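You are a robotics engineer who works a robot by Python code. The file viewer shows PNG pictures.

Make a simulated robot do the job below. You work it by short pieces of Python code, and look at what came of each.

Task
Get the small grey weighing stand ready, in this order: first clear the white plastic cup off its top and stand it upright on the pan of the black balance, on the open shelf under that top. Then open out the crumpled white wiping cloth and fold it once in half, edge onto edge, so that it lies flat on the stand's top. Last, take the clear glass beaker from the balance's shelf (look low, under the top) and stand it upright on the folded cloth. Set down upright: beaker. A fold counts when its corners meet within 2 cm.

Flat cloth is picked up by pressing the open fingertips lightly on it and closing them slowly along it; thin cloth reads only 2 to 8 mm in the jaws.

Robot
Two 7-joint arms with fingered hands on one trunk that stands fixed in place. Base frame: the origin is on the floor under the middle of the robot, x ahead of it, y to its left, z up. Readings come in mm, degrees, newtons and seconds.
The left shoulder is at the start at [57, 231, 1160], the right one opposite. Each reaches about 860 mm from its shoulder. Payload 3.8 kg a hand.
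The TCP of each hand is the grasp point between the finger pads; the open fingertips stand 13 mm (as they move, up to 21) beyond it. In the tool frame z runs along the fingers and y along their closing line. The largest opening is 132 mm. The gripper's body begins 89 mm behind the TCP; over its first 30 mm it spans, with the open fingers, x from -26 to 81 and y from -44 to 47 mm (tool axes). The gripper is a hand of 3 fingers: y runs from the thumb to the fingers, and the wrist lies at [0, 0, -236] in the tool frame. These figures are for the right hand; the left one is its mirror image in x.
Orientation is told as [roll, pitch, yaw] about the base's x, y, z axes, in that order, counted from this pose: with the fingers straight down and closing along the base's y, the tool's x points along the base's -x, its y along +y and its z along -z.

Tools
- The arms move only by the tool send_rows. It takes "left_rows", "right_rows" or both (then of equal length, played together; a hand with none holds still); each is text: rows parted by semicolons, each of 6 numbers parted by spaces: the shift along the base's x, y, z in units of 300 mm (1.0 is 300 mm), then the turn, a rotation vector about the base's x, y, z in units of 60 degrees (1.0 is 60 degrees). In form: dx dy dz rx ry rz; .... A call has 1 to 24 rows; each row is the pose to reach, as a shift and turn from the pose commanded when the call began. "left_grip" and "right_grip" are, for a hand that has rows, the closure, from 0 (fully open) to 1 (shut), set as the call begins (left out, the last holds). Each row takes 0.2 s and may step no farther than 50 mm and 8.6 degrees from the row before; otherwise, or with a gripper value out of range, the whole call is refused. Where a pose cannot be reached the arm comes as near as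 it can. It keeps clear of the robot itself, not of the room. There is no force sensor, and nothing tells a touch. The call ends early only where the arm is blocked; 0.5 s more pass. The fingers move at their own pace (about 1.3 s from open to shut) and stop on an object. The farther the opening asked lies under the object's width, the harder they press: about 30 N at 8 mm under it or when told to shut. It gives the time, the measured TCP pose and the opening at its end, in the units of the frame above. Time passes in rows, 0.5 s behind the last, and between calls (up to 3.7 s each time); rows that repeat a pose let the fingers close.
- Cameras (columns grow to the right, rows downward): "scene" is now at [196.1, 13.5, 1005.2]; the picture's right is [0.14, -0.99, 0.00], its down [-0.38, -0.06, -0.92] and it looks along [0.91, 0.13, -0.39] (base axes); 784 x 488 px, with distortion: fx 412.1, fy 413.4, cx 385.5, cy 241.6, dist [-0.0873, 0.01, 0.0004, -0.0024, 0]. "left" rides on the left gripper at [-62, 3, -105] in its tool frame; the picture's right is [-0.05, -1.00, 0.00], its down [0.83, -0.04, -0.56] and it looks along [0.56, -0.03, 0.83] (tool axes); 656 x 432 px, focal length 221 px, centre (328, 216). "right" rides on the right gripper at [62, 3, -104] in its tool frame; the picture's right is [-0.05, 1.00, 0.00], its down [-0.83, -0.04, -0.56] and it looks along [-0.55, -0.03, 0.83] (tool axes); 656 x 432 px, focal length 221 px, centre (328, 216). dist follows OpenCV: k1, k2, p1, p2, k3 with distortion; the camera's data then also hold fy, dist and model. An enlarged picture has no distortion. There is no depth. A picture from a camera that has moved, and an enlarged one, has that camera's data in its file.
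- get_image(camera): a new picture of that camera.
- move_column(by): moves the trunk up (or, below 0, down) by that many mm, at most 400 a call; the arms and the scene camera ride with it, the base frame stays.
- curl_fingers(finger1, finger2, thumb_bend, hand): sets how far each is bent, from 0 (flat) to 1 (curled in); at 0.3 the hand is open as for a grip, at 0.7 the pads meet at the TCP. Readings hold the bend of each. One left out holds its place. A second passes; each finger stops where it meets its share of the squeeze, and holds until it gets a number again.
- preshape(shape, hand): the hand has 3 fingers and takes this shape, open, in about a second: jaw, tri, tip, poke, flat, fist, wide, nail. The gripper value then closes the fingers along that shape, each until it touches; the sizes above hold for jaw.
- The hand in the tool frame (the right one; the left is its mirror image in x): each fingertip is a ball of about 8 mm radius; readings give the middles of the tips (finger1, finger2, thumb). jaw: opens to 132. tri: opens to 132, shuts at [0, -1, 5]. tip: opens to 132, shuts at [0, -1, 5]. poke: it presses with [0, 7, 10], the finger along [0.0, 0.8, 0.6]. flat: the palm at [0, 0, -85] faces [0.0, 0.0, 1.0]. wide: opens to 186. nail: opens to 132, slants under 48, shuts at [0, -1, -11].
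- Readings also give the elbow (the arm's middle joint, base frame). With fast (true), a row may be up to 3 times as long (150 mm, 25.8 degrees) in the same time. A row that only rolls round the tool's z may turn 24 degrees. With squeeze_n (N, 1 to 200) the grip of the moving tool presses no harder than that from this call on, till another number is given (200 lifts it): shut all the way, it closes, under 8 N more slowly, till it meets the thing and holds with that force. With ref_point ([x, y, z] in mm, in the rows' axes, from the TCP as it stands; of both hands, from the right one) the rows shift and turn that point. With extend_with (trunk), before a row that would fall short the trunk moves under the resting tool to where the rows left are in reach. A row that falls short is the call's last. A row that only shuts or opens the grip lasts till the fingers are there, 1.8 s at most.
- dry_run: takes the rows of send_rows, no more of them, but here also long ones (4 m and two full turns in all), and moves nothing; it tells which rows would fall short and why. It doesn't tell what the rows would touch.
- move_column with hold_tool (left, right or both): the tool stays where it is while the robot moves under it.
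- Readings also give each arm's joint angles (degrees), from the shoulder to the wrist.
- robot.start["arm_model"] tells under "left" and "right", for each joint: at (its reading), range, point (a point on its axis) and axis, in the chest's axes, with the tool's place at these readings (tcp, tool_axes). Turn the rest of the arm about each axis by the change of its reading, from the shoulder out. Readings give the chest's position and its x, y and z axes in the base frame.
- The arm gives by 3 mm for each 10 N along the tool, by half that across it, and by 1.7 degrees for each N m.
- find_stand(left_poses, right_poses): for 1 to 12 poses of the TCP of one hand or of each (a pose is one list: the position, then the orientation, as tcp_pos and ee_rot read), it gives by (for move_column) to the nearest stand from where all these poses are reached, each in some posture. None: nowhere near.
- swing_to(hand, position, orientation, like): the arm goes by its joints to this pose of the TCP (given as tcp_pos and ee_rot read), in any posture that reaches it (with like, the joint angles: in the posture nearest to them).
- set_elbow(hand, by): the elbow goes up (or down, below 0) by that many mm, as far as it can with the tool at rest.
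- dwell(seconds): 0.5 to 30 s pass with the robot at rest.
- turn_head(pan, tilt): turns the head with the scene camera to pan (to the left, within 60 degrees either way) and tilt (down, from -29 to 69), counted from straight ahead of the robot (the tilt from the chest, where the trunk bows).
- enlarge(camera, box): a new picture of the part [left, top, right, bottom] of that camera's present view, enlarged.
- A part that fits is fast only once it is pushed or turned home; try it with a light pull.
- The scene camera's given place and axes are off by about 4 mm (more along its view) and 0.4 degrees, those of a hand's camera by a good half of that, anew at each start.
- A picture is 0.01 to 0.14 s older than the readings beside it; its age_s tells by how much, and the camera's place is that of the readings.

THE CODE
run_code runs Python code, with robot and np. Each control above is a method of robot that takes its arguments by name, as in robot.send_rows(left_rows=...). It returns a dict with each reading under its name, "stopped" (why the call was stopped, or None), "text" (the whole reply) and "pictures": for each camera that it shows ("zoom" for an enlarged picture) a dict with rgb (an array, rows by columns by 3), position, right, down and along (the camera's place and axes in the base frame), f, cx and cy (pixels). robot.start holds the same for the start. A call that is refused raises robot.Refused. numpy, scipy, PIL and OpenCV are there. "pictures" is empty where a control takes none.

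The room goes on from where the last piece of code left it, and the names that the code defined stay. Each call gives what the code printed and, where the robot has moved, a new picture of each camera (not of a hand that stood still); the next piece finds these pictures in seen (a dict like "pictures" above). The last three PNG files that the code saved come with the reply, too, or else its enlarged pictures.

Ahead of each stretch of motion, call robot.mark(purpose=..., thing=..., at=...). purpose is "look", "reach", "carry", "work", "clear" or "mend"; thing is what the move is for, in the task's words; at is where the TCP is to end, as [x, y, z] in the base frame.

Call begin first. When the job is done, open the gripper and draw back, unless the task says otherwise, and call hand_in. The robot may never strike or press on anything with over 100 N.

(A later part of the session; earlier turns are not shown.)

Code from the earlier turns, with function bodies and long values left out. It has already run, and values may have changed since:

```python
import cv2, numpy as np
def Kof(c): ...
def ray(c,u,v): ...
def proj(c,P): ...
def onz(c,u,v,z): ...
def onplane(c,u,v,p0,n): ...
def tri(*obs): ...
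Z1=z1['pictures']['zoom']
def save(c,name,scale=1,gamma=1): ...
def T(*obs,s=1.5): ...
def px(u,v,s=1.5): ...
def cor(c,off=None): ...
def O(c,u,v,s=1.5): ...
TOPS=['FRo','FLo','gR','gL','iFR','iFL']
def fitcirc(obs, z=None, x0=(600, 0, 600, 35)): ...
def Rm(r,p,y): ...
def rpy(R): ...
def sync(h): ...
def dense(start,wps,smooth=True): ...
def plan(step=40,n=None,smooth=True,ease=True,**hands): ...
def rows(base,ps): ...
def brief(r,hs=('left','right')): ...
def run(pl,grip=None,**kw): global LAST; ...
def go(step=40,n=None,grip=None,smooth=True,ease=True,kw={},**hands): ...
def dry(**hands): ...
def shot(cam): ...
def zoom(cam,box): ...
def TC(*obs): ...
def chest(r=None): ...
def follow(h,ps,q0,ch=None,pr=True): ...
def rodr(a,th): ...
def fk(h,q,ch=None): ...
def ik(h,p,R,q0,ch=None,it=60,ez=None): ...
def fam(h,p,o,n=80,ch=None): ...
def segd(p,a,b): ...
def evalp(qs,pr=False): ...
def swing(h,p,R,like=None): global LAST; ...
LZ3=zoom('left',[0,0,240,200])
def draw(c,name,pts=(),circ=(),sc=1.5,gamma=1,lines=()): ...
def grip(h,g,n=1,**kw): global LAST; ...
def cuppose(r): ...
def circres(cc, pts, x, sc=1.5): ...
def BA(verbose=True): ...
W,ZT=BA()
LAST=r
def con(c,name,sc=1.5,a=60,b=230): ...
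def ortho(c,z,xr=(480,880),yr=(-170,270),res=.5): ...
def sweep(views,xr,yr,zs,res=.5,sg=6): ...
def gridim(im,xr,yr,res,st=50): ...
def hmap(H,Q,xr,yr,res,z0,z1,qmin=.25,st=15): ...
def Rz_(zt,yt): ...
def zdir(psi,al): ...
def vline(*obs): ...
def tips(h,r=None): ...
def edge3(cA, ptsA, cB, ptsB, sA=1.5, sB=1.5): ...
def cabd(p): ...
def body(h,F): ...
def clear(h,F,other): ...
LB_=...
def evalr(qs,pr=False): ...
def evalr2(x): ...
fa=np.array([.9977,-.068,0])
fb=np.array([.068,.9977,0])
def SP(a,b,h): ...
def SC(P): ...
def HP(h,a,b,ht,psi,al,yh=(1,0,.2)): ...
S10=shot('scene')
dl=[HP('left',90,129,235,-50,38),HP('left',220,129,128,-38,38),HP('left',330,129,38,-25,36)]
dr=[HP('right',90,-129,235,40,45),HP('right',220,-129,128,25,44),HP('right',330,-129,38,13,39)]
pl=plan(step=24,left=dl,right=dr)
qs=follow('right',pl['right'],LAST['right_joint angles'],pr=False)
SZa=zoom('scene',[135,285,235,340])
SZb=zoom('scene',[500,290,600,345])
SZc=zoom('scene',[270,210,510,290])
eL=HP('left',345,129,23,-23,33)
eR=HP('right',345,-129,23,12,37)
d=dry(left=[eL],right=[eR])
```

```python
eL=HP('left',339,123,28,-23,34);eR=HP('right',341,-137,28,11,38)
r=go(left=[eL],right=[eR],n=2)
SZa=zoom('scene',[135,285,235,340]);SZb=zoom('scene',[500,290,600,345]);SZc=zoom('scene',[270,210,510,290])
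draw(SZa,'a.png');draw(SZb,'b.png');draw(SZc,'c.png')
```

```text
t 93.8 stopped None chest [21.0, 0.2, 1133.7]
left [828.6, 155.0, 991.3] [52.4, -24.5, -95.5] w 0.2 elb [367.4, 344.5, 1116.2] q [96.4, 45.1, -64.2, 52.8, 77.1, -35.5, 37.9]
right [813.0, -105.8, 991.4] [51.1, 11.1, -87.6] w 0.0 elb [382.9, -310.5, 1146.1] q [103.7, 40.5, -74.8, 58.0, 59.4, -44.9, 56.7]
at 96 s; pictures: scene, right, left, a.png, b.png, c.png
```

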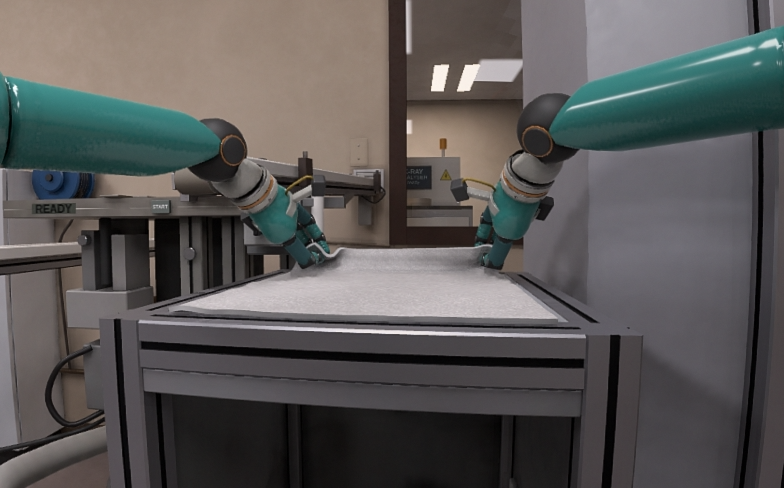

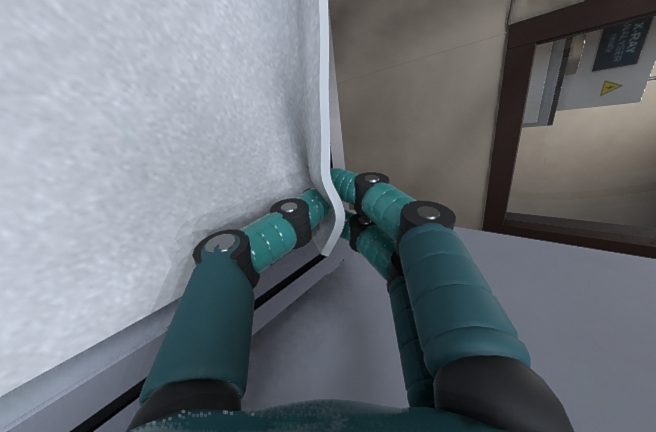

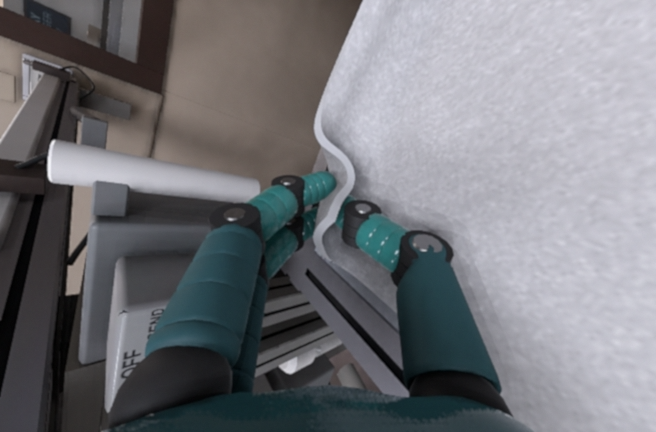

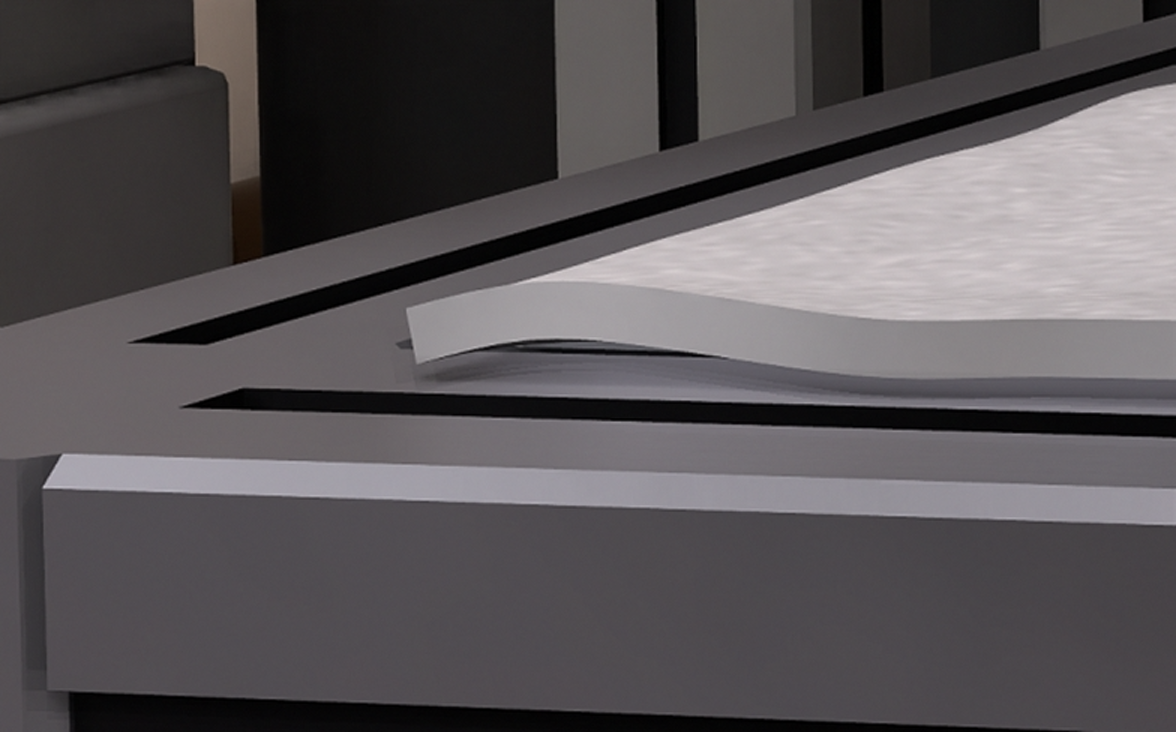

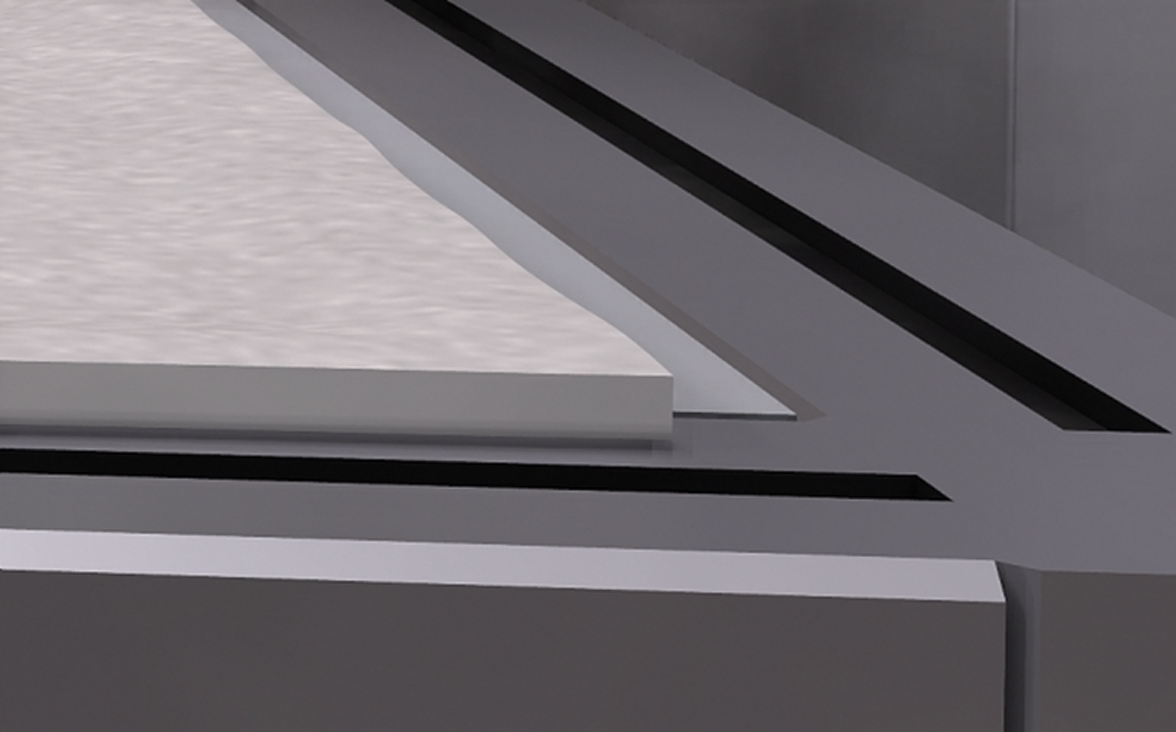

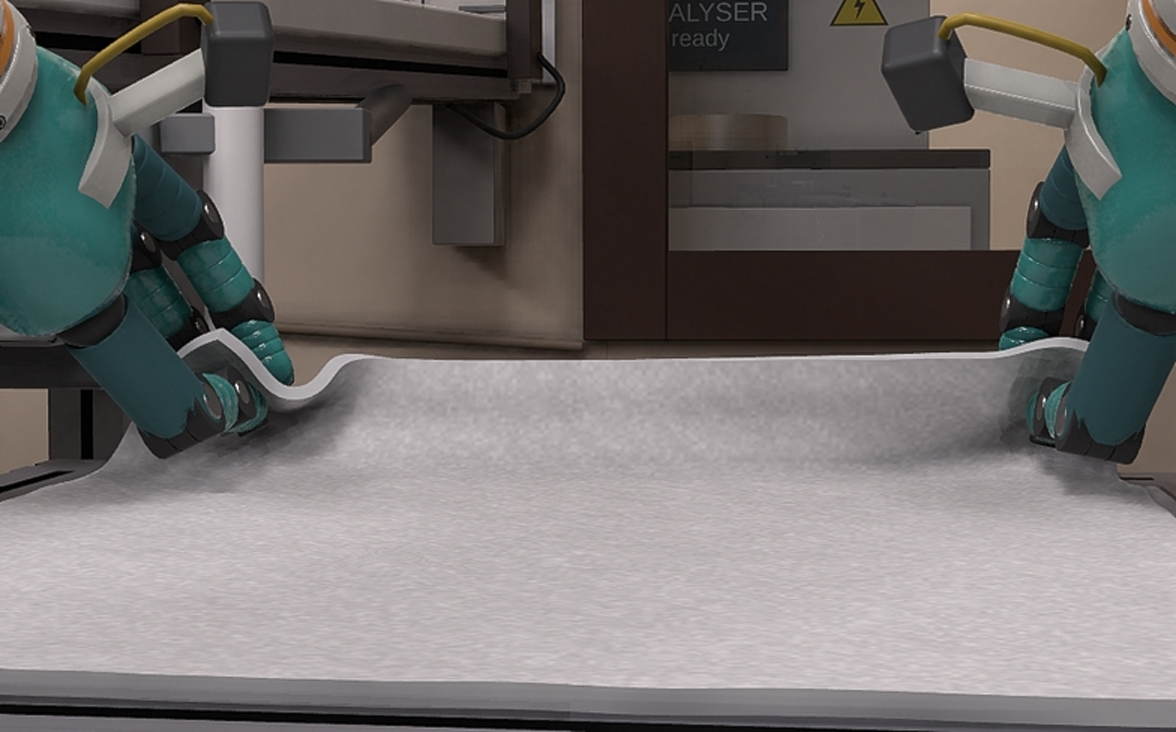

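```python
F4=SC(onz(cor(SZa),*px(417,365),959));F2=SC(onz(cor(SZb),*px(673,440),959));print(F4,F2)
af=(F4[0]+F2[0])/2+178;bc=(F4[1]+F2[1])/2-1;w=131.5;print(af,bc)
UP=(.3,0,1)
fl=[HP('left',af+85,w-4,95,-32,40,(1,0,.3)),HP('left',af,bc+w-1,122,-42,44,(1,0,.6)),HP('left',af-85,bc+w,92,-50,46,(.6,0,1)),HP('left',af-142,bc+w,40,-55,47,UP)]
fr=[HP('right',af+85,-w-4,95,15,44,(1,0,.3)),HP('right',af,bc-w,122,20,47,(1,0,.6)),HP('right',af-85,bc-w,92,24,48,(.6,0,1)),HP('right',af-142,bc-w,40,26,48,UP)]
pl=plan(step=22,left=fl,right=fr);print(len(pl['left']))
print([round(np.linalg.norm((a[0]+5*a[1][:,2])-(b[0]+5*b[1][:,2]))) for a,b in zip(pl['left'],pl['right'])])
qs=follow('right',pl['right'],LAST['right_joint angles'],pr=False);print([round(clear('right',fk('right',q),LB_)[0]) for q in qs],np.round(qs[-1]))
qs=follow('left',pl['left'],LAST['left_joint angles'],pr=False);print(np.round(qs[-1]))
d=dry(left=pl['left'][:24],right=pl['right'][:24])
if 'every row' in d['text']:
    robot.mark(purpose='work',thing='white wiping cloth, fold in half',at=fr[-1][0].tolist())
    r=run(pl);print(r['left_fingertips'],r['right_fingertips'])
    SZa=zoom('scene',[120,230,290,340]);SZb=zoom('scene',[450,235,620,345]);draw(SZa,'a.png');draw(SZb,'b.png')
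```

```text
[ 31.7 165.6  -1. ] [  29.3 -158.5   -1. ]
208.50820053316855 2.549773892524513
17
[261, 262, 262, 263, 263, 263, 263, 262, 262, 262, 263, 263, 263, 263, 263, 263, 263]
[35, 35, 35, 35, 35, 37, 42, 50, 61, 73, 85, 96, 107, 118, 127, 136, 139] [103.  67. -72. 124.  61. -64.  72.]
[ 81.  82. -53. 108. 103. -51.   5.]
every row is in reach
left fingertips at the last pose, as now bent (base frame): [[556.0, 173.0, 1004.0], [573.0, 190.0, 1000.0], [558.0, 187.0, 998.0]]
right fingertips at the last pose, as now bent (base frame): [[544.0, -66.0, 1004.0], [549.0, -89.0, 1000.0], [538.0, -80.0, 996.0]]
t 99.8 stopped None chest [21.3, 0.1, 1133.2]
left [559.0, 187.5, 1002.8] [41.6, -11.6, -132.5] w 0.2 elb [236.8, 511.5, 1160.4] q [82.6, 83.2, -54.3, 108.0, 103.9, -50.5, 4.3]
right [541.0, -80.9, 1003.5] [41.6, 6.0, -70.4] w 0.0 elb [314.8, -439.3, 1188.8] q [103.8, 67.8, -72.2, 123.8, 61.9, -64.1, 71.5]
[[-12.6, 3.9, 5.8], [12.1, 4.5, 5.7], [-0.4, -4.7, 3.8]] [[11.7, 4.3, 6.0], [-11.5, 1.5, 5.6], [-0.5, -7.2, 3.7]]
at 100 s; pictures: scene, right, left, a.png, b.png
```

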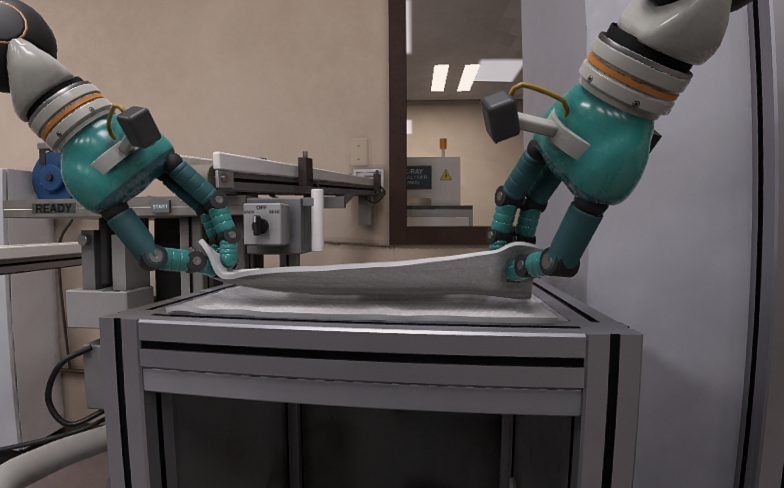

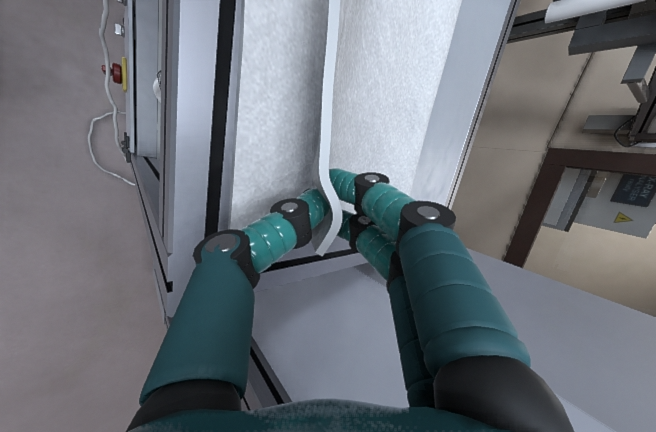

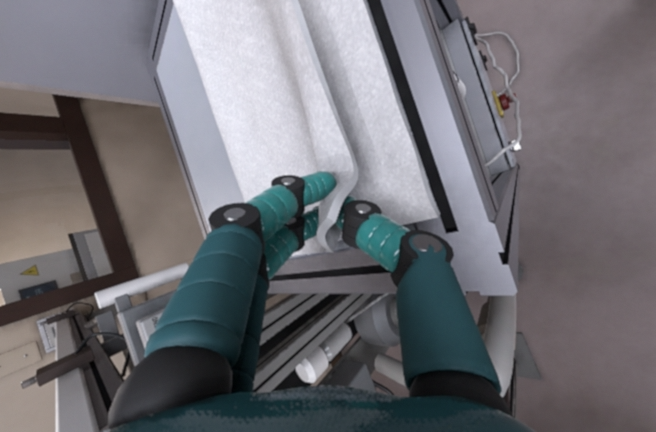

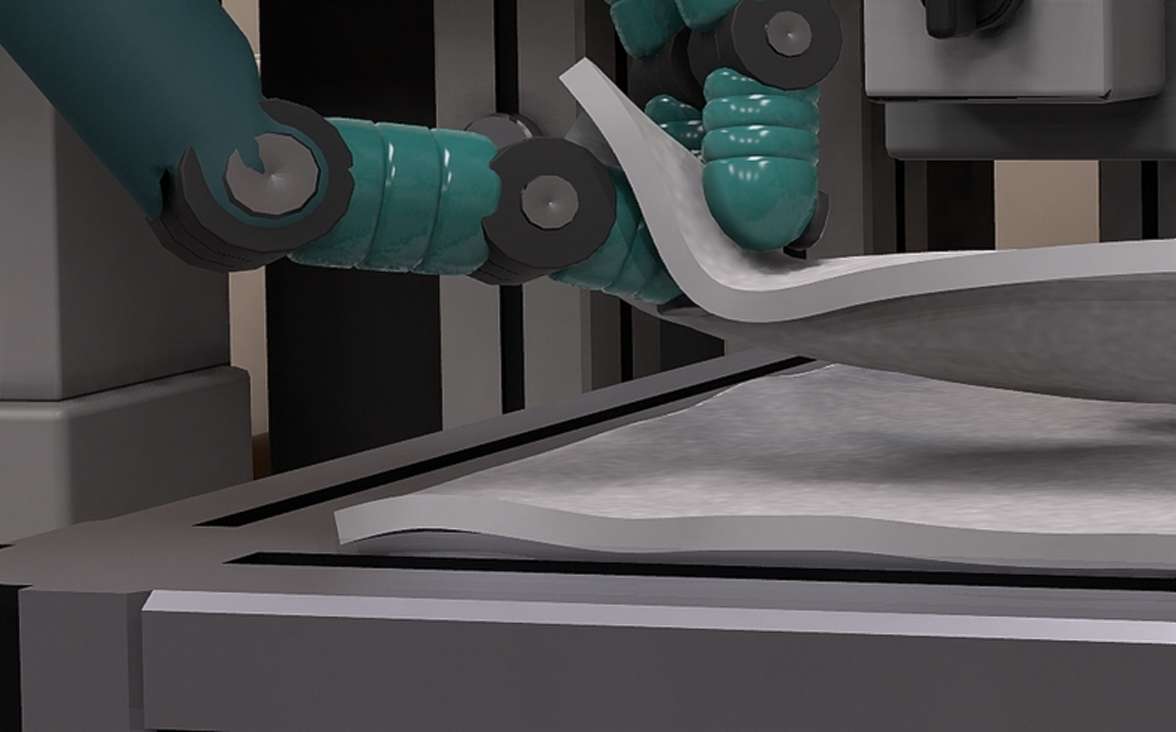

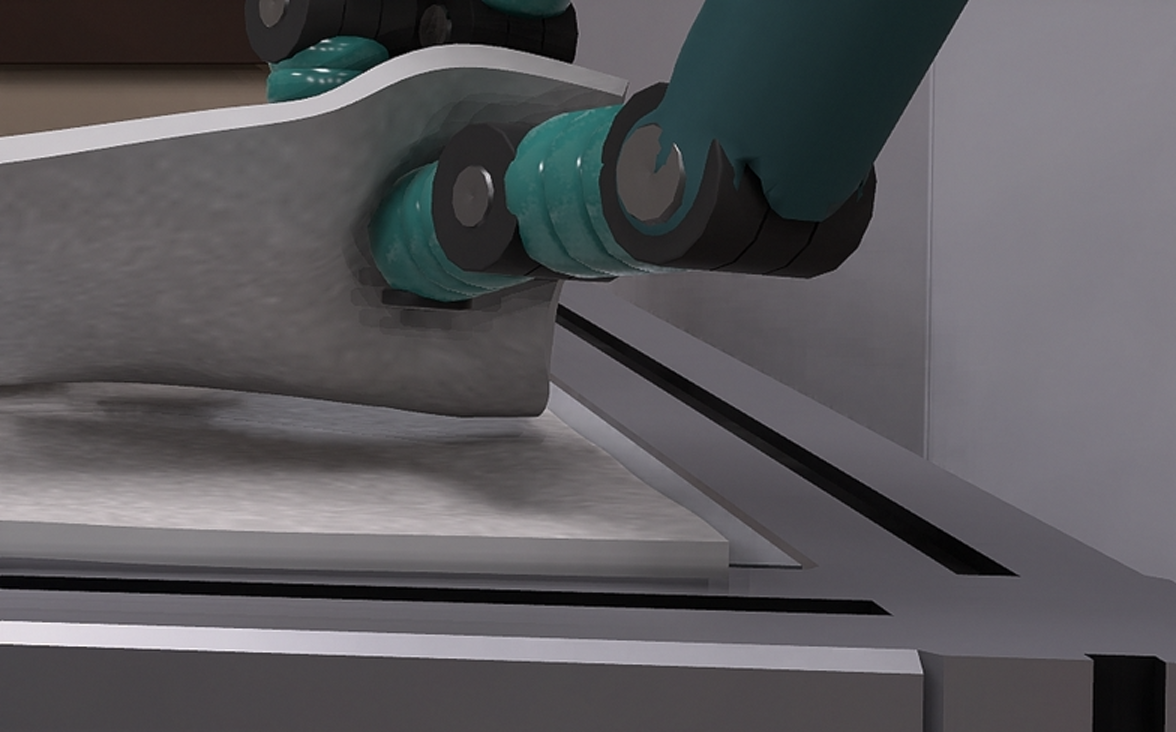

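```python
RZ=zoom('right',[200,0,500,290]);LZ=zoom('left',[160,0,470,290])
ln=[[SP(a,-175,12),SP(a,175,12)] for a in (209,)]+[[SP(30,-158.5,4),SP(31.7,165.6,4)]]
draw(RZ,'a.png',lines=ln);draw(LZ,'b.png',lines=ln)
S12=shot('scene');R12=shot('right');L12=shot('left')
print([SC(onz(cor(R12),u,v,972)) for u,v in[(427,160),(445,80),(461,5)]],[SC(onz(cor(L12),u,v,972)) for u,v in[(240,192),(208,95),(176,5)]])
print('C3 tip',SC(TC(O(SZb,628,88),O(R12,319,253,1))[0]),SC(tips('right').mean(0)),SC(tips('left').mean(0)))
```

```text
[array([230.2, -88.1,  12. ]), array([219.2, -11.1,  12. ]), array([209.1,  46.9,  12. ])] [array([207.3,  85.5,  12. ]), array([205.7, -26.1,  12. ]), array([ 209. , -133.7,   12. ])]
C3 tip [  51.9 -153.3   55.4] [  66.7 -130.1   39.4] [ 66.5 134.   39.9]
at 100 s; pictures: a.png, b.png
```

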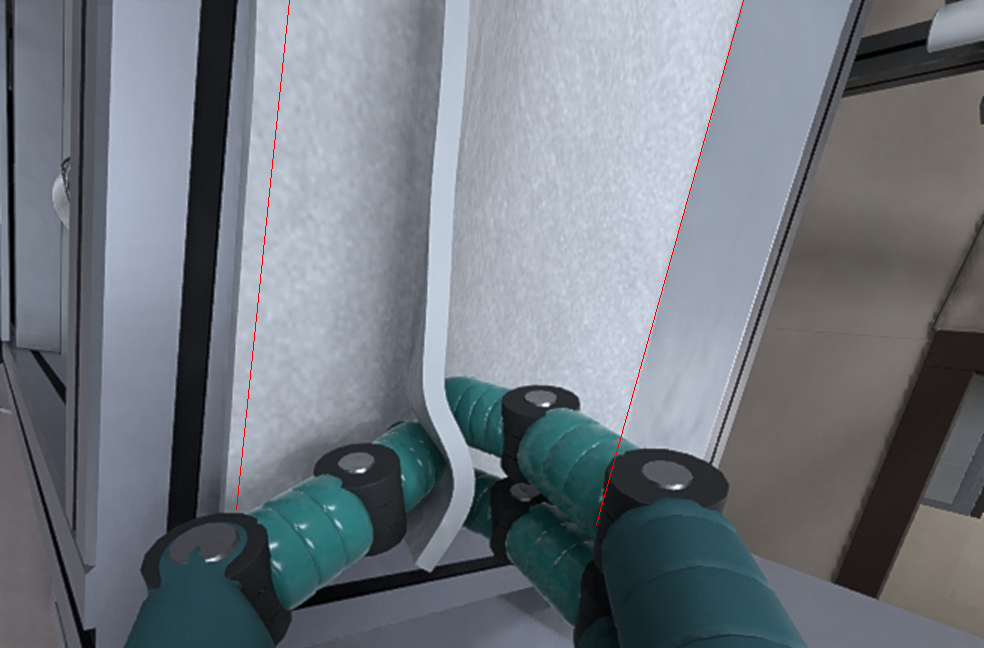

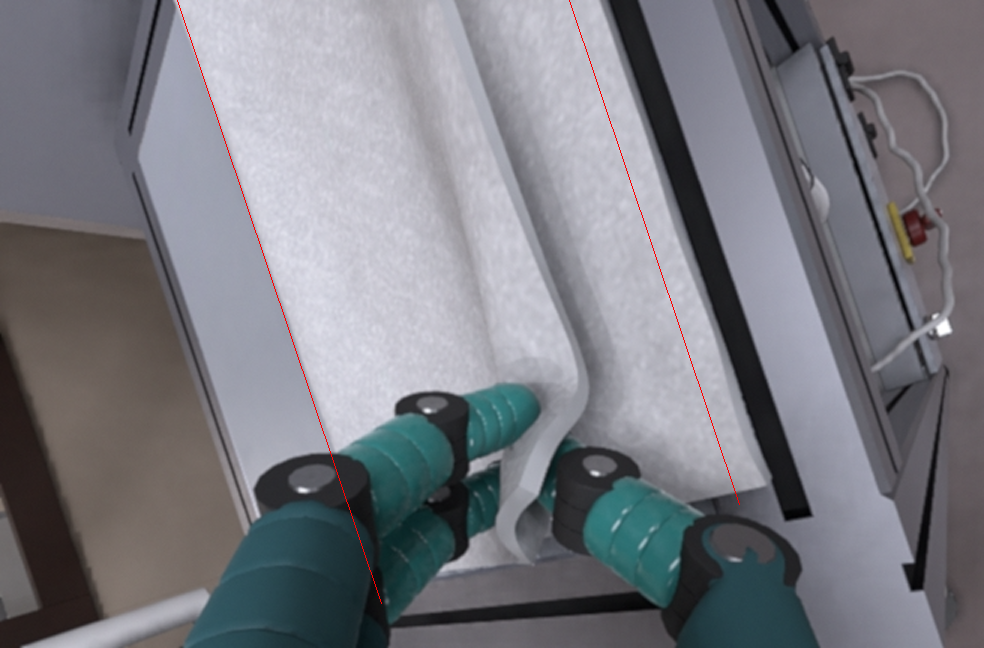

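```python
fr_l=[[SP(17,-171,0),SP(17,171,0),SP(25,171,0),SP(25,-171,0),SP(17,-171,0)],[SP(0,-209,0),SP(0,209,0),SP(403,209,0),SP(403,-209,0),SP(0,-209,0)],[SP(39,-170,0),SP(39,170,0),SP(362,170,0),SP(362,-170,0),SP(39,-170,0)]]
def seg(l): return [np.linspace(a,b,30) for a,b in zip(l[:-1],l[1:])]
def vis(c,ls):
    cc=cor(c);o=[]
    for l in ls:
        for sg_ in seg(l):
            k=((sg_-cc['position'])@cc['along'])>25
            if k.sum()>1:o.append(sg_[k])
    return o
draw(R12,'a.png',lines=vis(R12,fr_l),sc=2);draw(L12,'b.png',lines=vis(L12,fr_l),sc=2)
print({k:SC(W[k]) for k in TOPS})
```

```text
{'FRo': array([   0.2, -209. ,   -0.4]), 'FLo': array([ -0.2, 209.1,  -0.2]), 'gR': array([  19.4, -170.5,   -0.2]), 'gL': array([ 19.4, 172.6,   0.1]), 'iFR': array([  38.9, -169. ,    0.2]), 'iFL': array([ 38.5, 171. ,  -0.1]), 'iBR': array([ 360.7, -169.2,   -0.2])}
at 100 s; pictures: a.png, b.png
```

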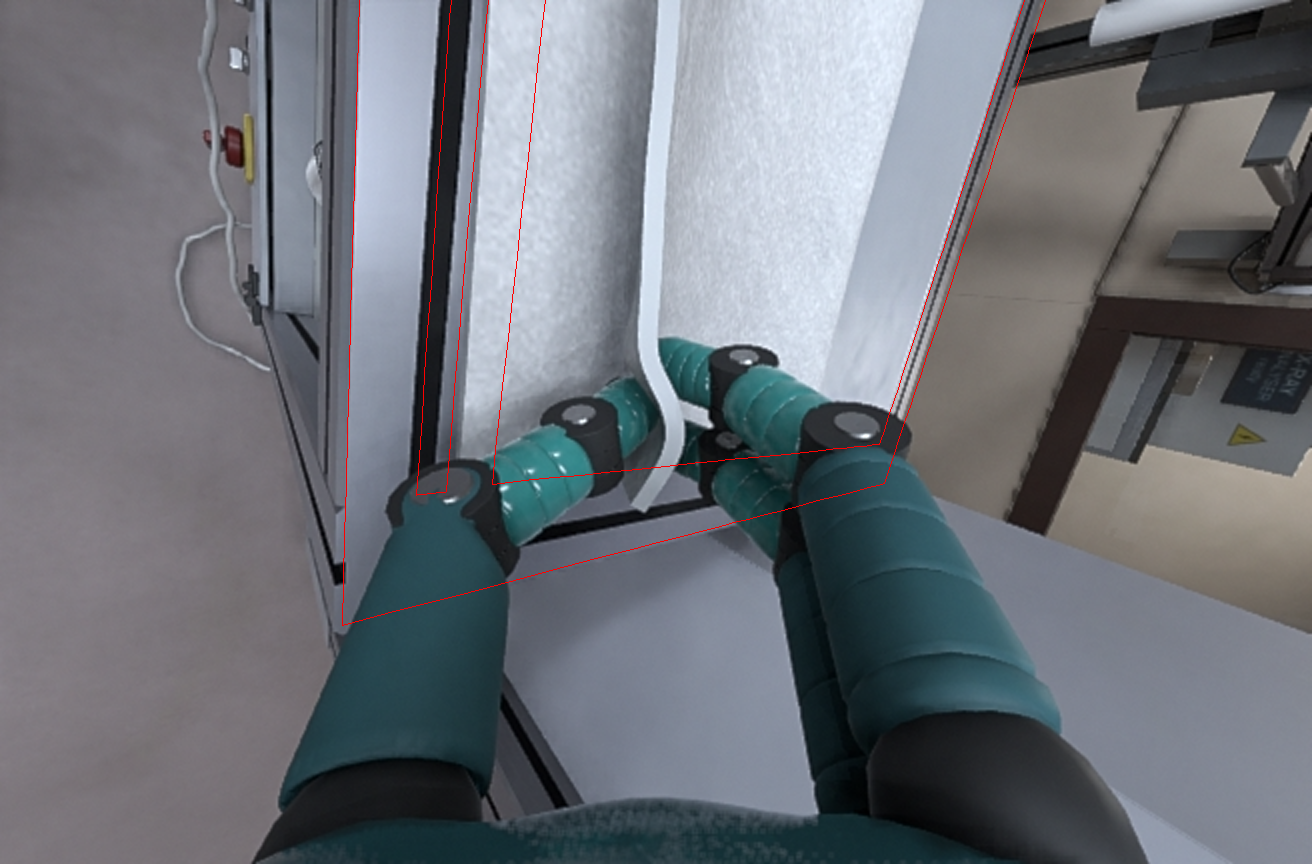

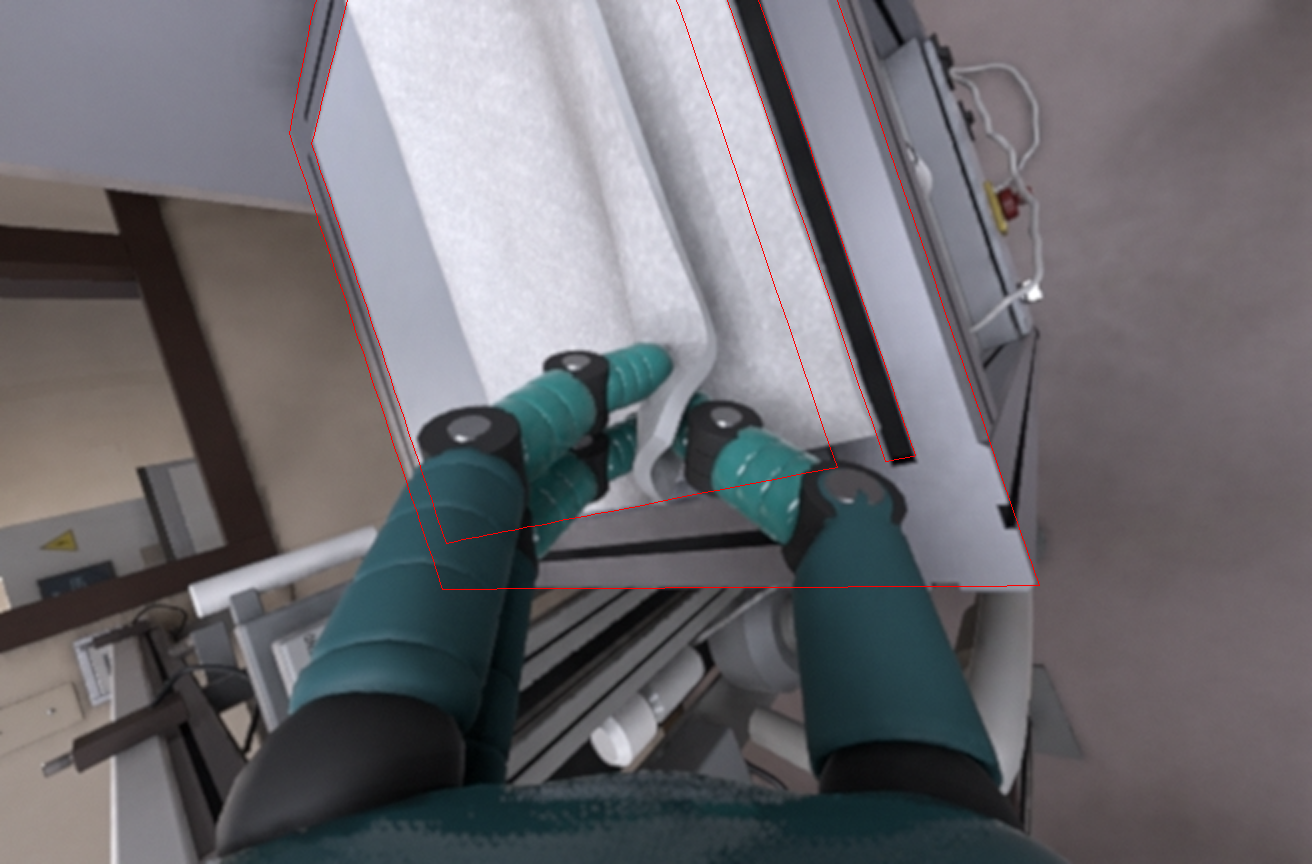

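```python
print('C4',SC(TC(O(L12,878,435,2),O(SZa,335,512))[0]),SC(onz(cor(L12),*px(878,435,2),966)))
print('front edge',[SC(onz(cor(R12),*px(u,v,2),966)) for u,v in[(468,440),(474,250),(487,20)]])
print('C2',SC(onz(cor(SZb),*px(728,541),965.5)))
print('C1 tip',SC(TC(O(SZa,586,60),O(LZ,515,500))[0]))
for b in (-152,-157): print('right side',b,[SC(onplane(cor(SZb),*px(u,v),SP(0,b,0),fb)) for u,v in[(628,90),(558,282),(551,370),(545,412)]])
print('left side',[SC(onplane(cor(SZa),*px(u,v),SP(0,160,0),fb)) for u,v in[(575,65),(566,140),(660,305),(740,335),(810,356)]])
print('left held edge',[SC(p) for p in edge3(LZ,[(515,500),(560,430),(585,380),(555,280),(510,160),(455,20)],SZa,[(575,65),(625,140),(670,250),(720,300),(770,308),(850,290),(950,265),(1176,255),(1800,200),(2400,150)])])
print('right held edge',[SC(p) for p in edge3(RZ,[(428,568),(463,490),(435,390),(440,200),(452,10)],SZb,[(628,88),(530,65),(450,55),(390,70),(310,108),(0,150),(-700,225)])])
```

```text
C4 [ 23.1 162.6   4.4] [ 22.6 162.3   6. ]
front edge [array([  27.9, -152.8,    6. ]), array([  25. , -101.5,    6. ]), array([ 23.4, -52.2,   6. ])]
C2 [  20.7 -155.7    5.5]
C1 tip [ 52.3 144.9  62.2]
right side -152 [array([  52.1, -152. ,   54.7]), array([  88.9, -152. ,   26.2]), array([  92.6, -152. ,   13.4]), array([  96.1, -152. ,    6.9])]
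right side -157 [array([  72.6, -157. ,   53.7]), array([ 111.6, -157. ,   23.4]), array([ 115.6, -157. ,    9.8]), array([ 119.2, -157. ,    2.9])]
left side [array([ 73.9, 160. ,  60.8]), array([ 71.3, 160. ,  49.9]), array([ 95.4, 160. ,  22.6]), array([119.2, 160. ,  14.7]), array([142.3, 160. ,   7.9])]
left held edge [array([ 87.9, 146.2,  25. ]), array([ 40.4, 134.8,  56. ]), array([ 47.5, 123.2,  30.1]), array([44.9, 99. , 32.5]), array([43.7, 70.8, 36.2]), array([43.7, 37.9, 38.8])]
right held edge [array([  53.6, -153.9,   55.4]), array([  56.9, -136.3,   58.2]), array([  47.1, -116.4,   54.3]), array([ 45. , -81.9,  48.3]), array([ 43.3, -51.4,  44.7])]
at 100 s; pictures: none, as the robot has not moved
```

```python
eL=HP('left',49.5,135,26,-55,47,UP);eR=HP('right',49,-130.5,26,26,48,UP)
r=go(left=[eL],right=[eR],n=3)
SZa=zoom('scene',[120,240,290,350]);SZb=zoom('scene',[450,245,620,355]);draw(SZa,'a.png');draw(SZb,'b.png')
R13=shot('right');L13=shot('left');print(r['left_bend'],r['right_bend'])
draw(L13,'c.png',lines=vis(L13,[[SP(203,-175,12),SP(203,175,12)],[SP(24,-156,6),SP(23,162,6)]]),sc=2)
```

```text
t 101.4 stopped None chest [21.4, 0.1, 1133.2]
left [541.9, 189.3, 989.1] [41.6, -11.6, -132.4] w 0.2 elb [225.1, 516.5, 1161.7] q [80.1, 85.4, -54.4, 112.0, 102.7, -47.8, 5.8]
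right [523.7, -81.0, 990.1] [41.6, 6.0, -70.4] w 0.0 elb [313.9, -440.7, 1184.3] q [101.9, 68.2, -72.5, 127.8, 58.6, -65.1, 75.1]
[0.71, 0.71, 0.7] [0.71, 0.72, 0.7]
at 101 s; pictures: scene, right, left, a.png, b.png, c.png
```

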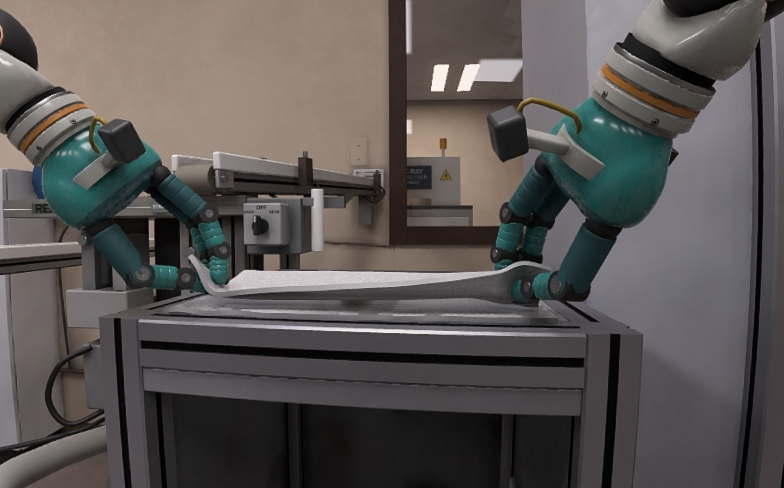

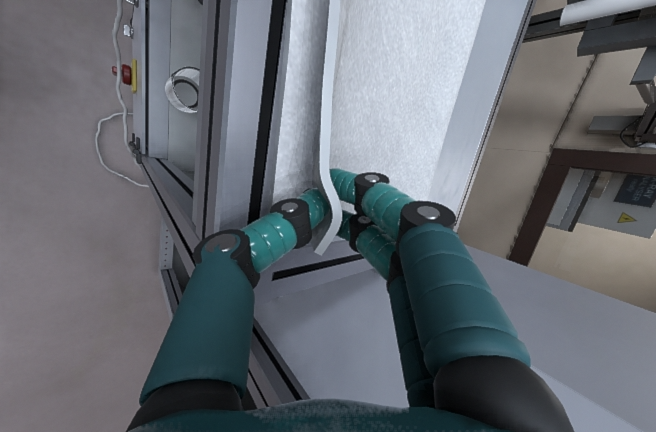

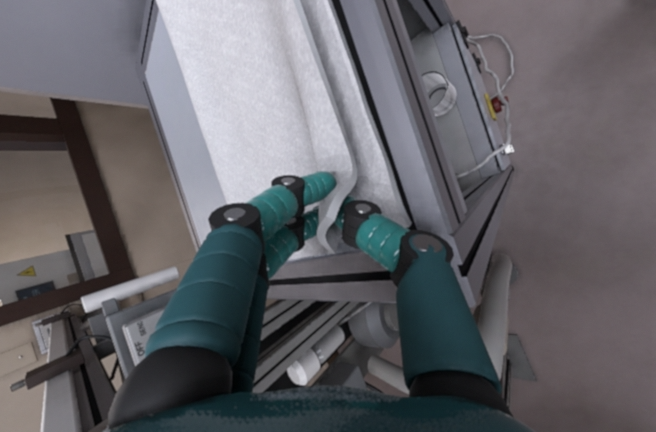

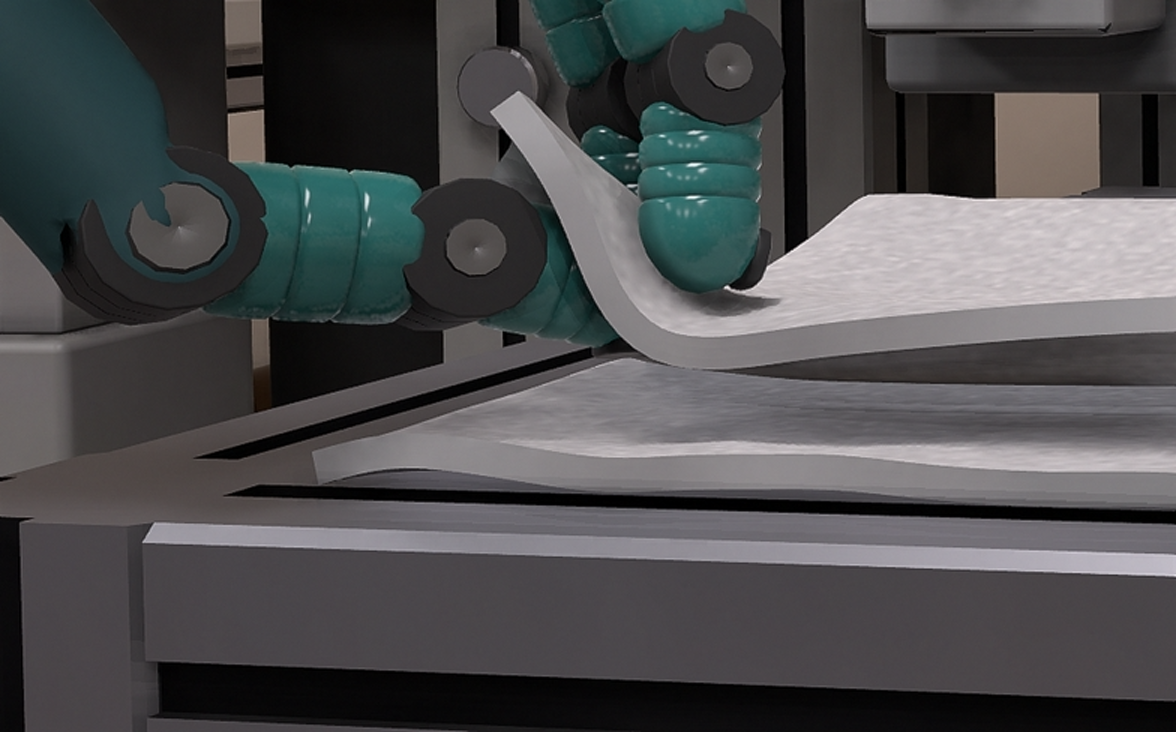

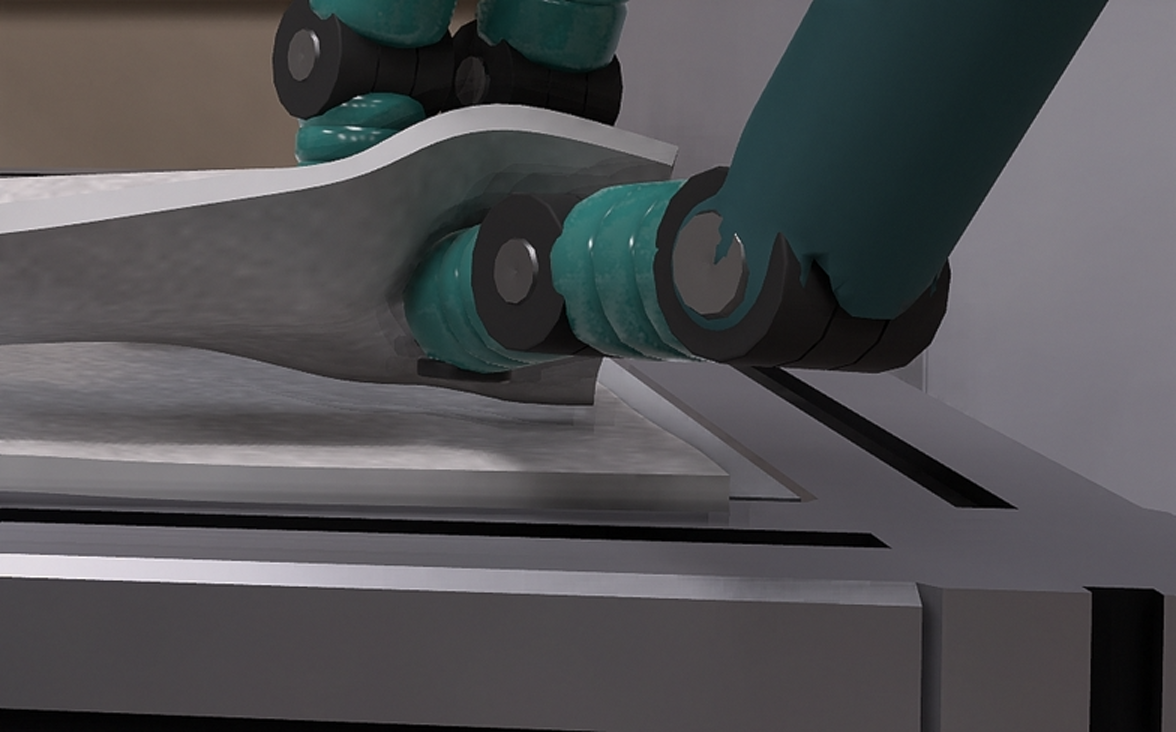

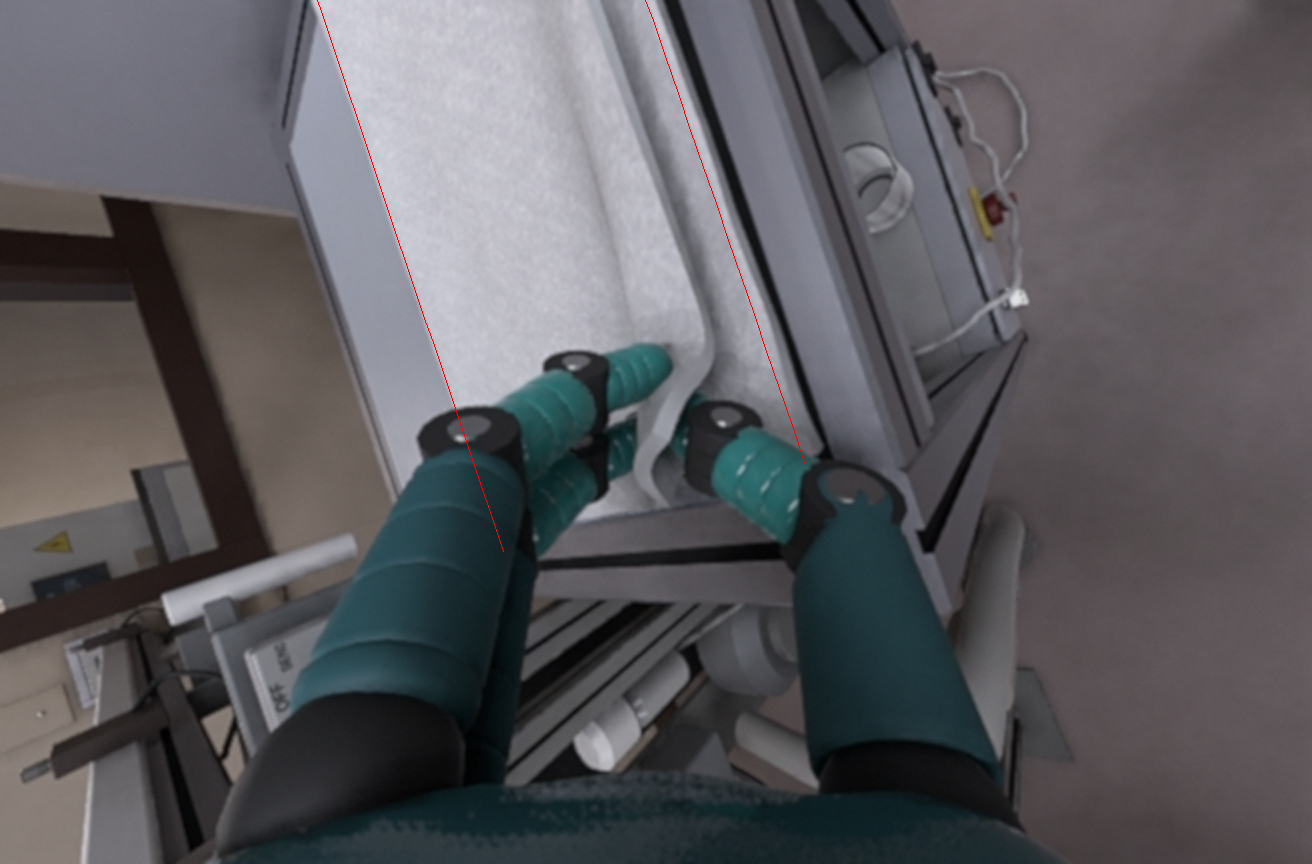

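```python
robot.mark(purpose='clear',thing='white wiping cloth',at=SP(-20,-170,45).tolist())
for h in('left','right'):
    r=robot.curl_fingers(hand=h,finger1=0.45,finger2=0.45);LAST=r;print(r[h+'_fingertips'],r[h+'_bend'],r['stopped'])
SZa=zoom('scene',[120,240,290,350]);SZb=zoom('scene',[450,245,620,355]);draw(SZa,'a.png');draw(SZb,'b.png')
print([SC(t) for t in tips('left')],[SC(t) for t in tips('right')])
```

```text
[[-12.1, 48.0, 5.5], [11.6, 47.3, 5.1], [0.0, 24.4, -16.6]] [0.46, 0.46, 1.0] None
[[11.9, 47.9, 6.4], [-12.2, 46.7, 5.4], [0.3, 23.8, -16.0]] [0.46, 0.46, 1.0] None
[array([ 75.1, 108.8,  59.7]), array([ 89.2, 127. ,  55.1]), array([ 58.1, 138.1,  58.6])] [array([  79.9, -108.6,   58.6]), array([  88. , -131.2,   56. ]), array([  54.4, -132.4,   58.1])]
at 104 s; pictures: scene, right, left, a.png, b.png
```

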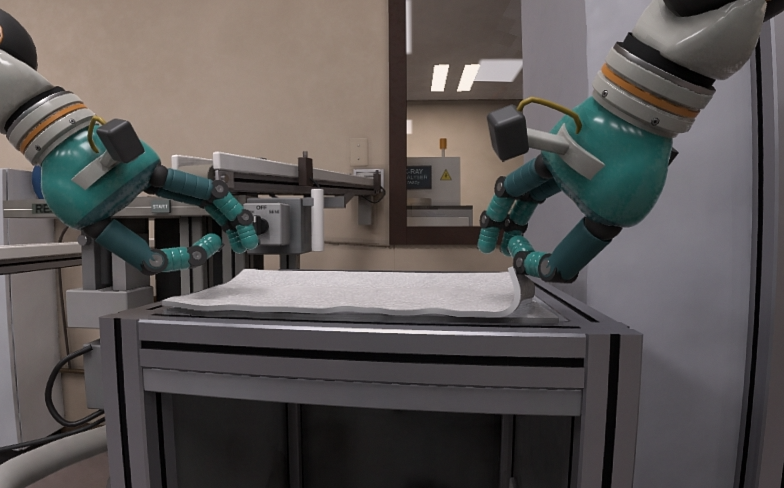

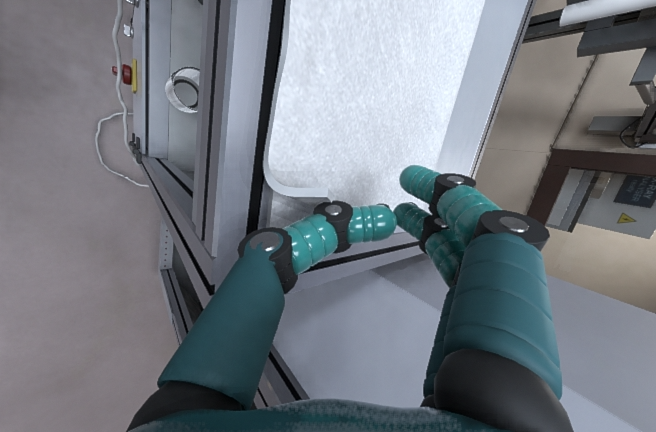

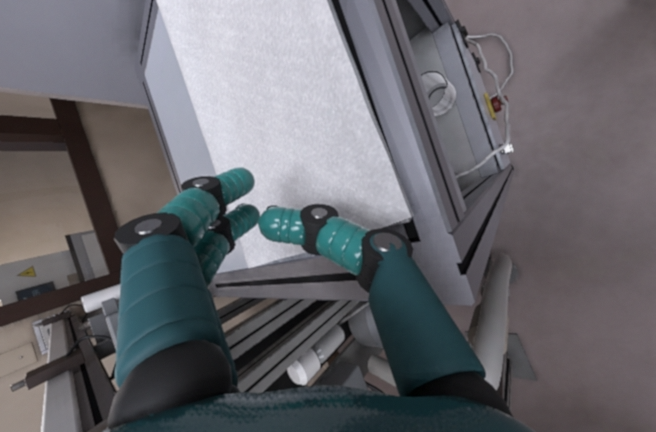

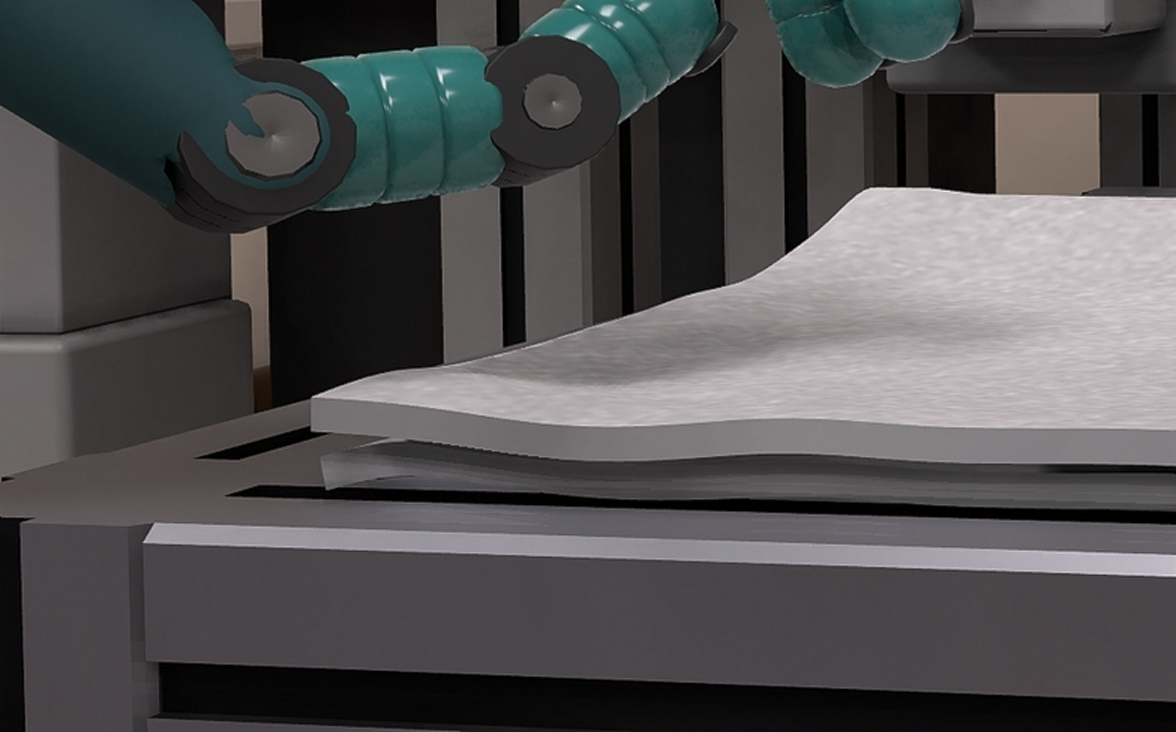

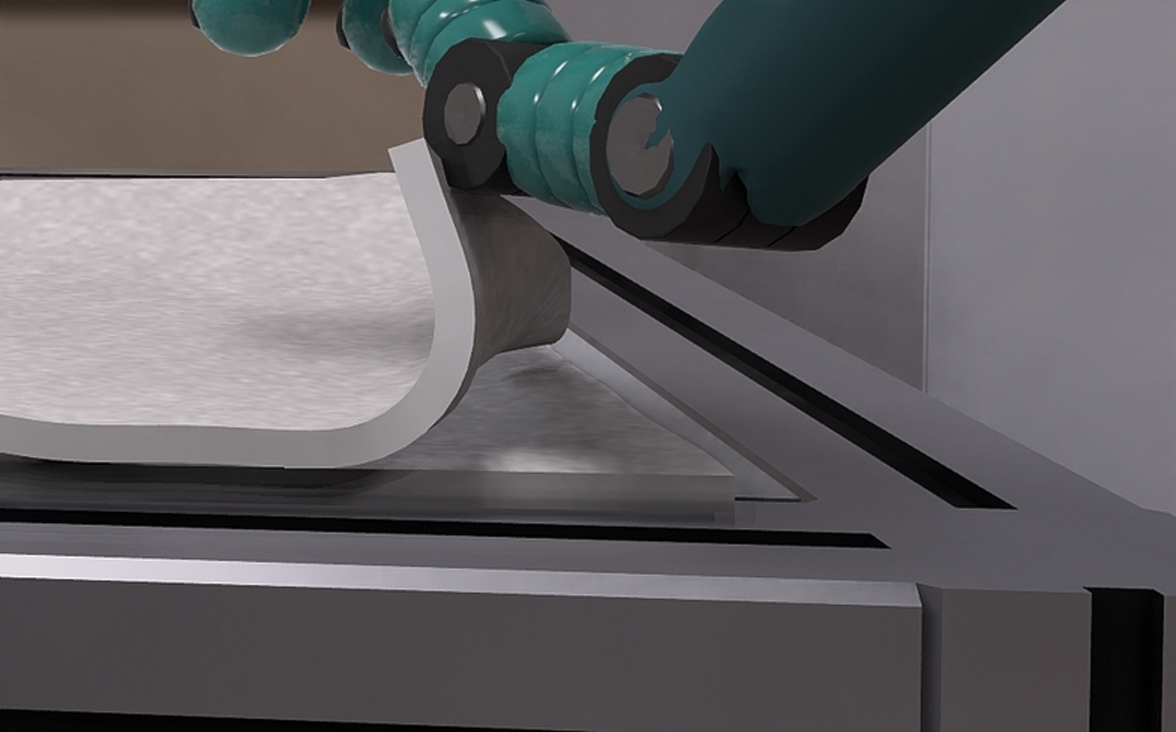

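```python
wl=[HP('left',25,170,85,-55,47,UP)];wr=[HP('right',38,-160,40,26,48,UP),HP('right',15,-175,85,26,48,UP)]
r=go(left=wl,right=wr,step=22)
SZa=zoom('scene',[120,240,290,350]);SZb=zoom('scene',[450,245,620,355]);draw(SZa,'a.png');draw(SZb,'b.png')
```

```text
t 105.8 stopped None chest [22.4, 0.0, 1128.1]
left [519.9, 225.5, 1048.9] [41.5, -11.5, -132.5] w 19.6 elb [187.7, 531.6, 1191.9] q [81.0, 94.5, -48.2, 112.8, 114.3, -53.6, -0.1]
right [485.4, -122.9, 1048.8] [41.5, 6.1, -70.3] w 20.1 elb [260.8, -480.4, 1220.1] q [108.1, 80.9, -68.0, 135.2, 72.1, -65.6, 70.5]
at 106 s; pictures: scene, right, left, a.png, b.png
```

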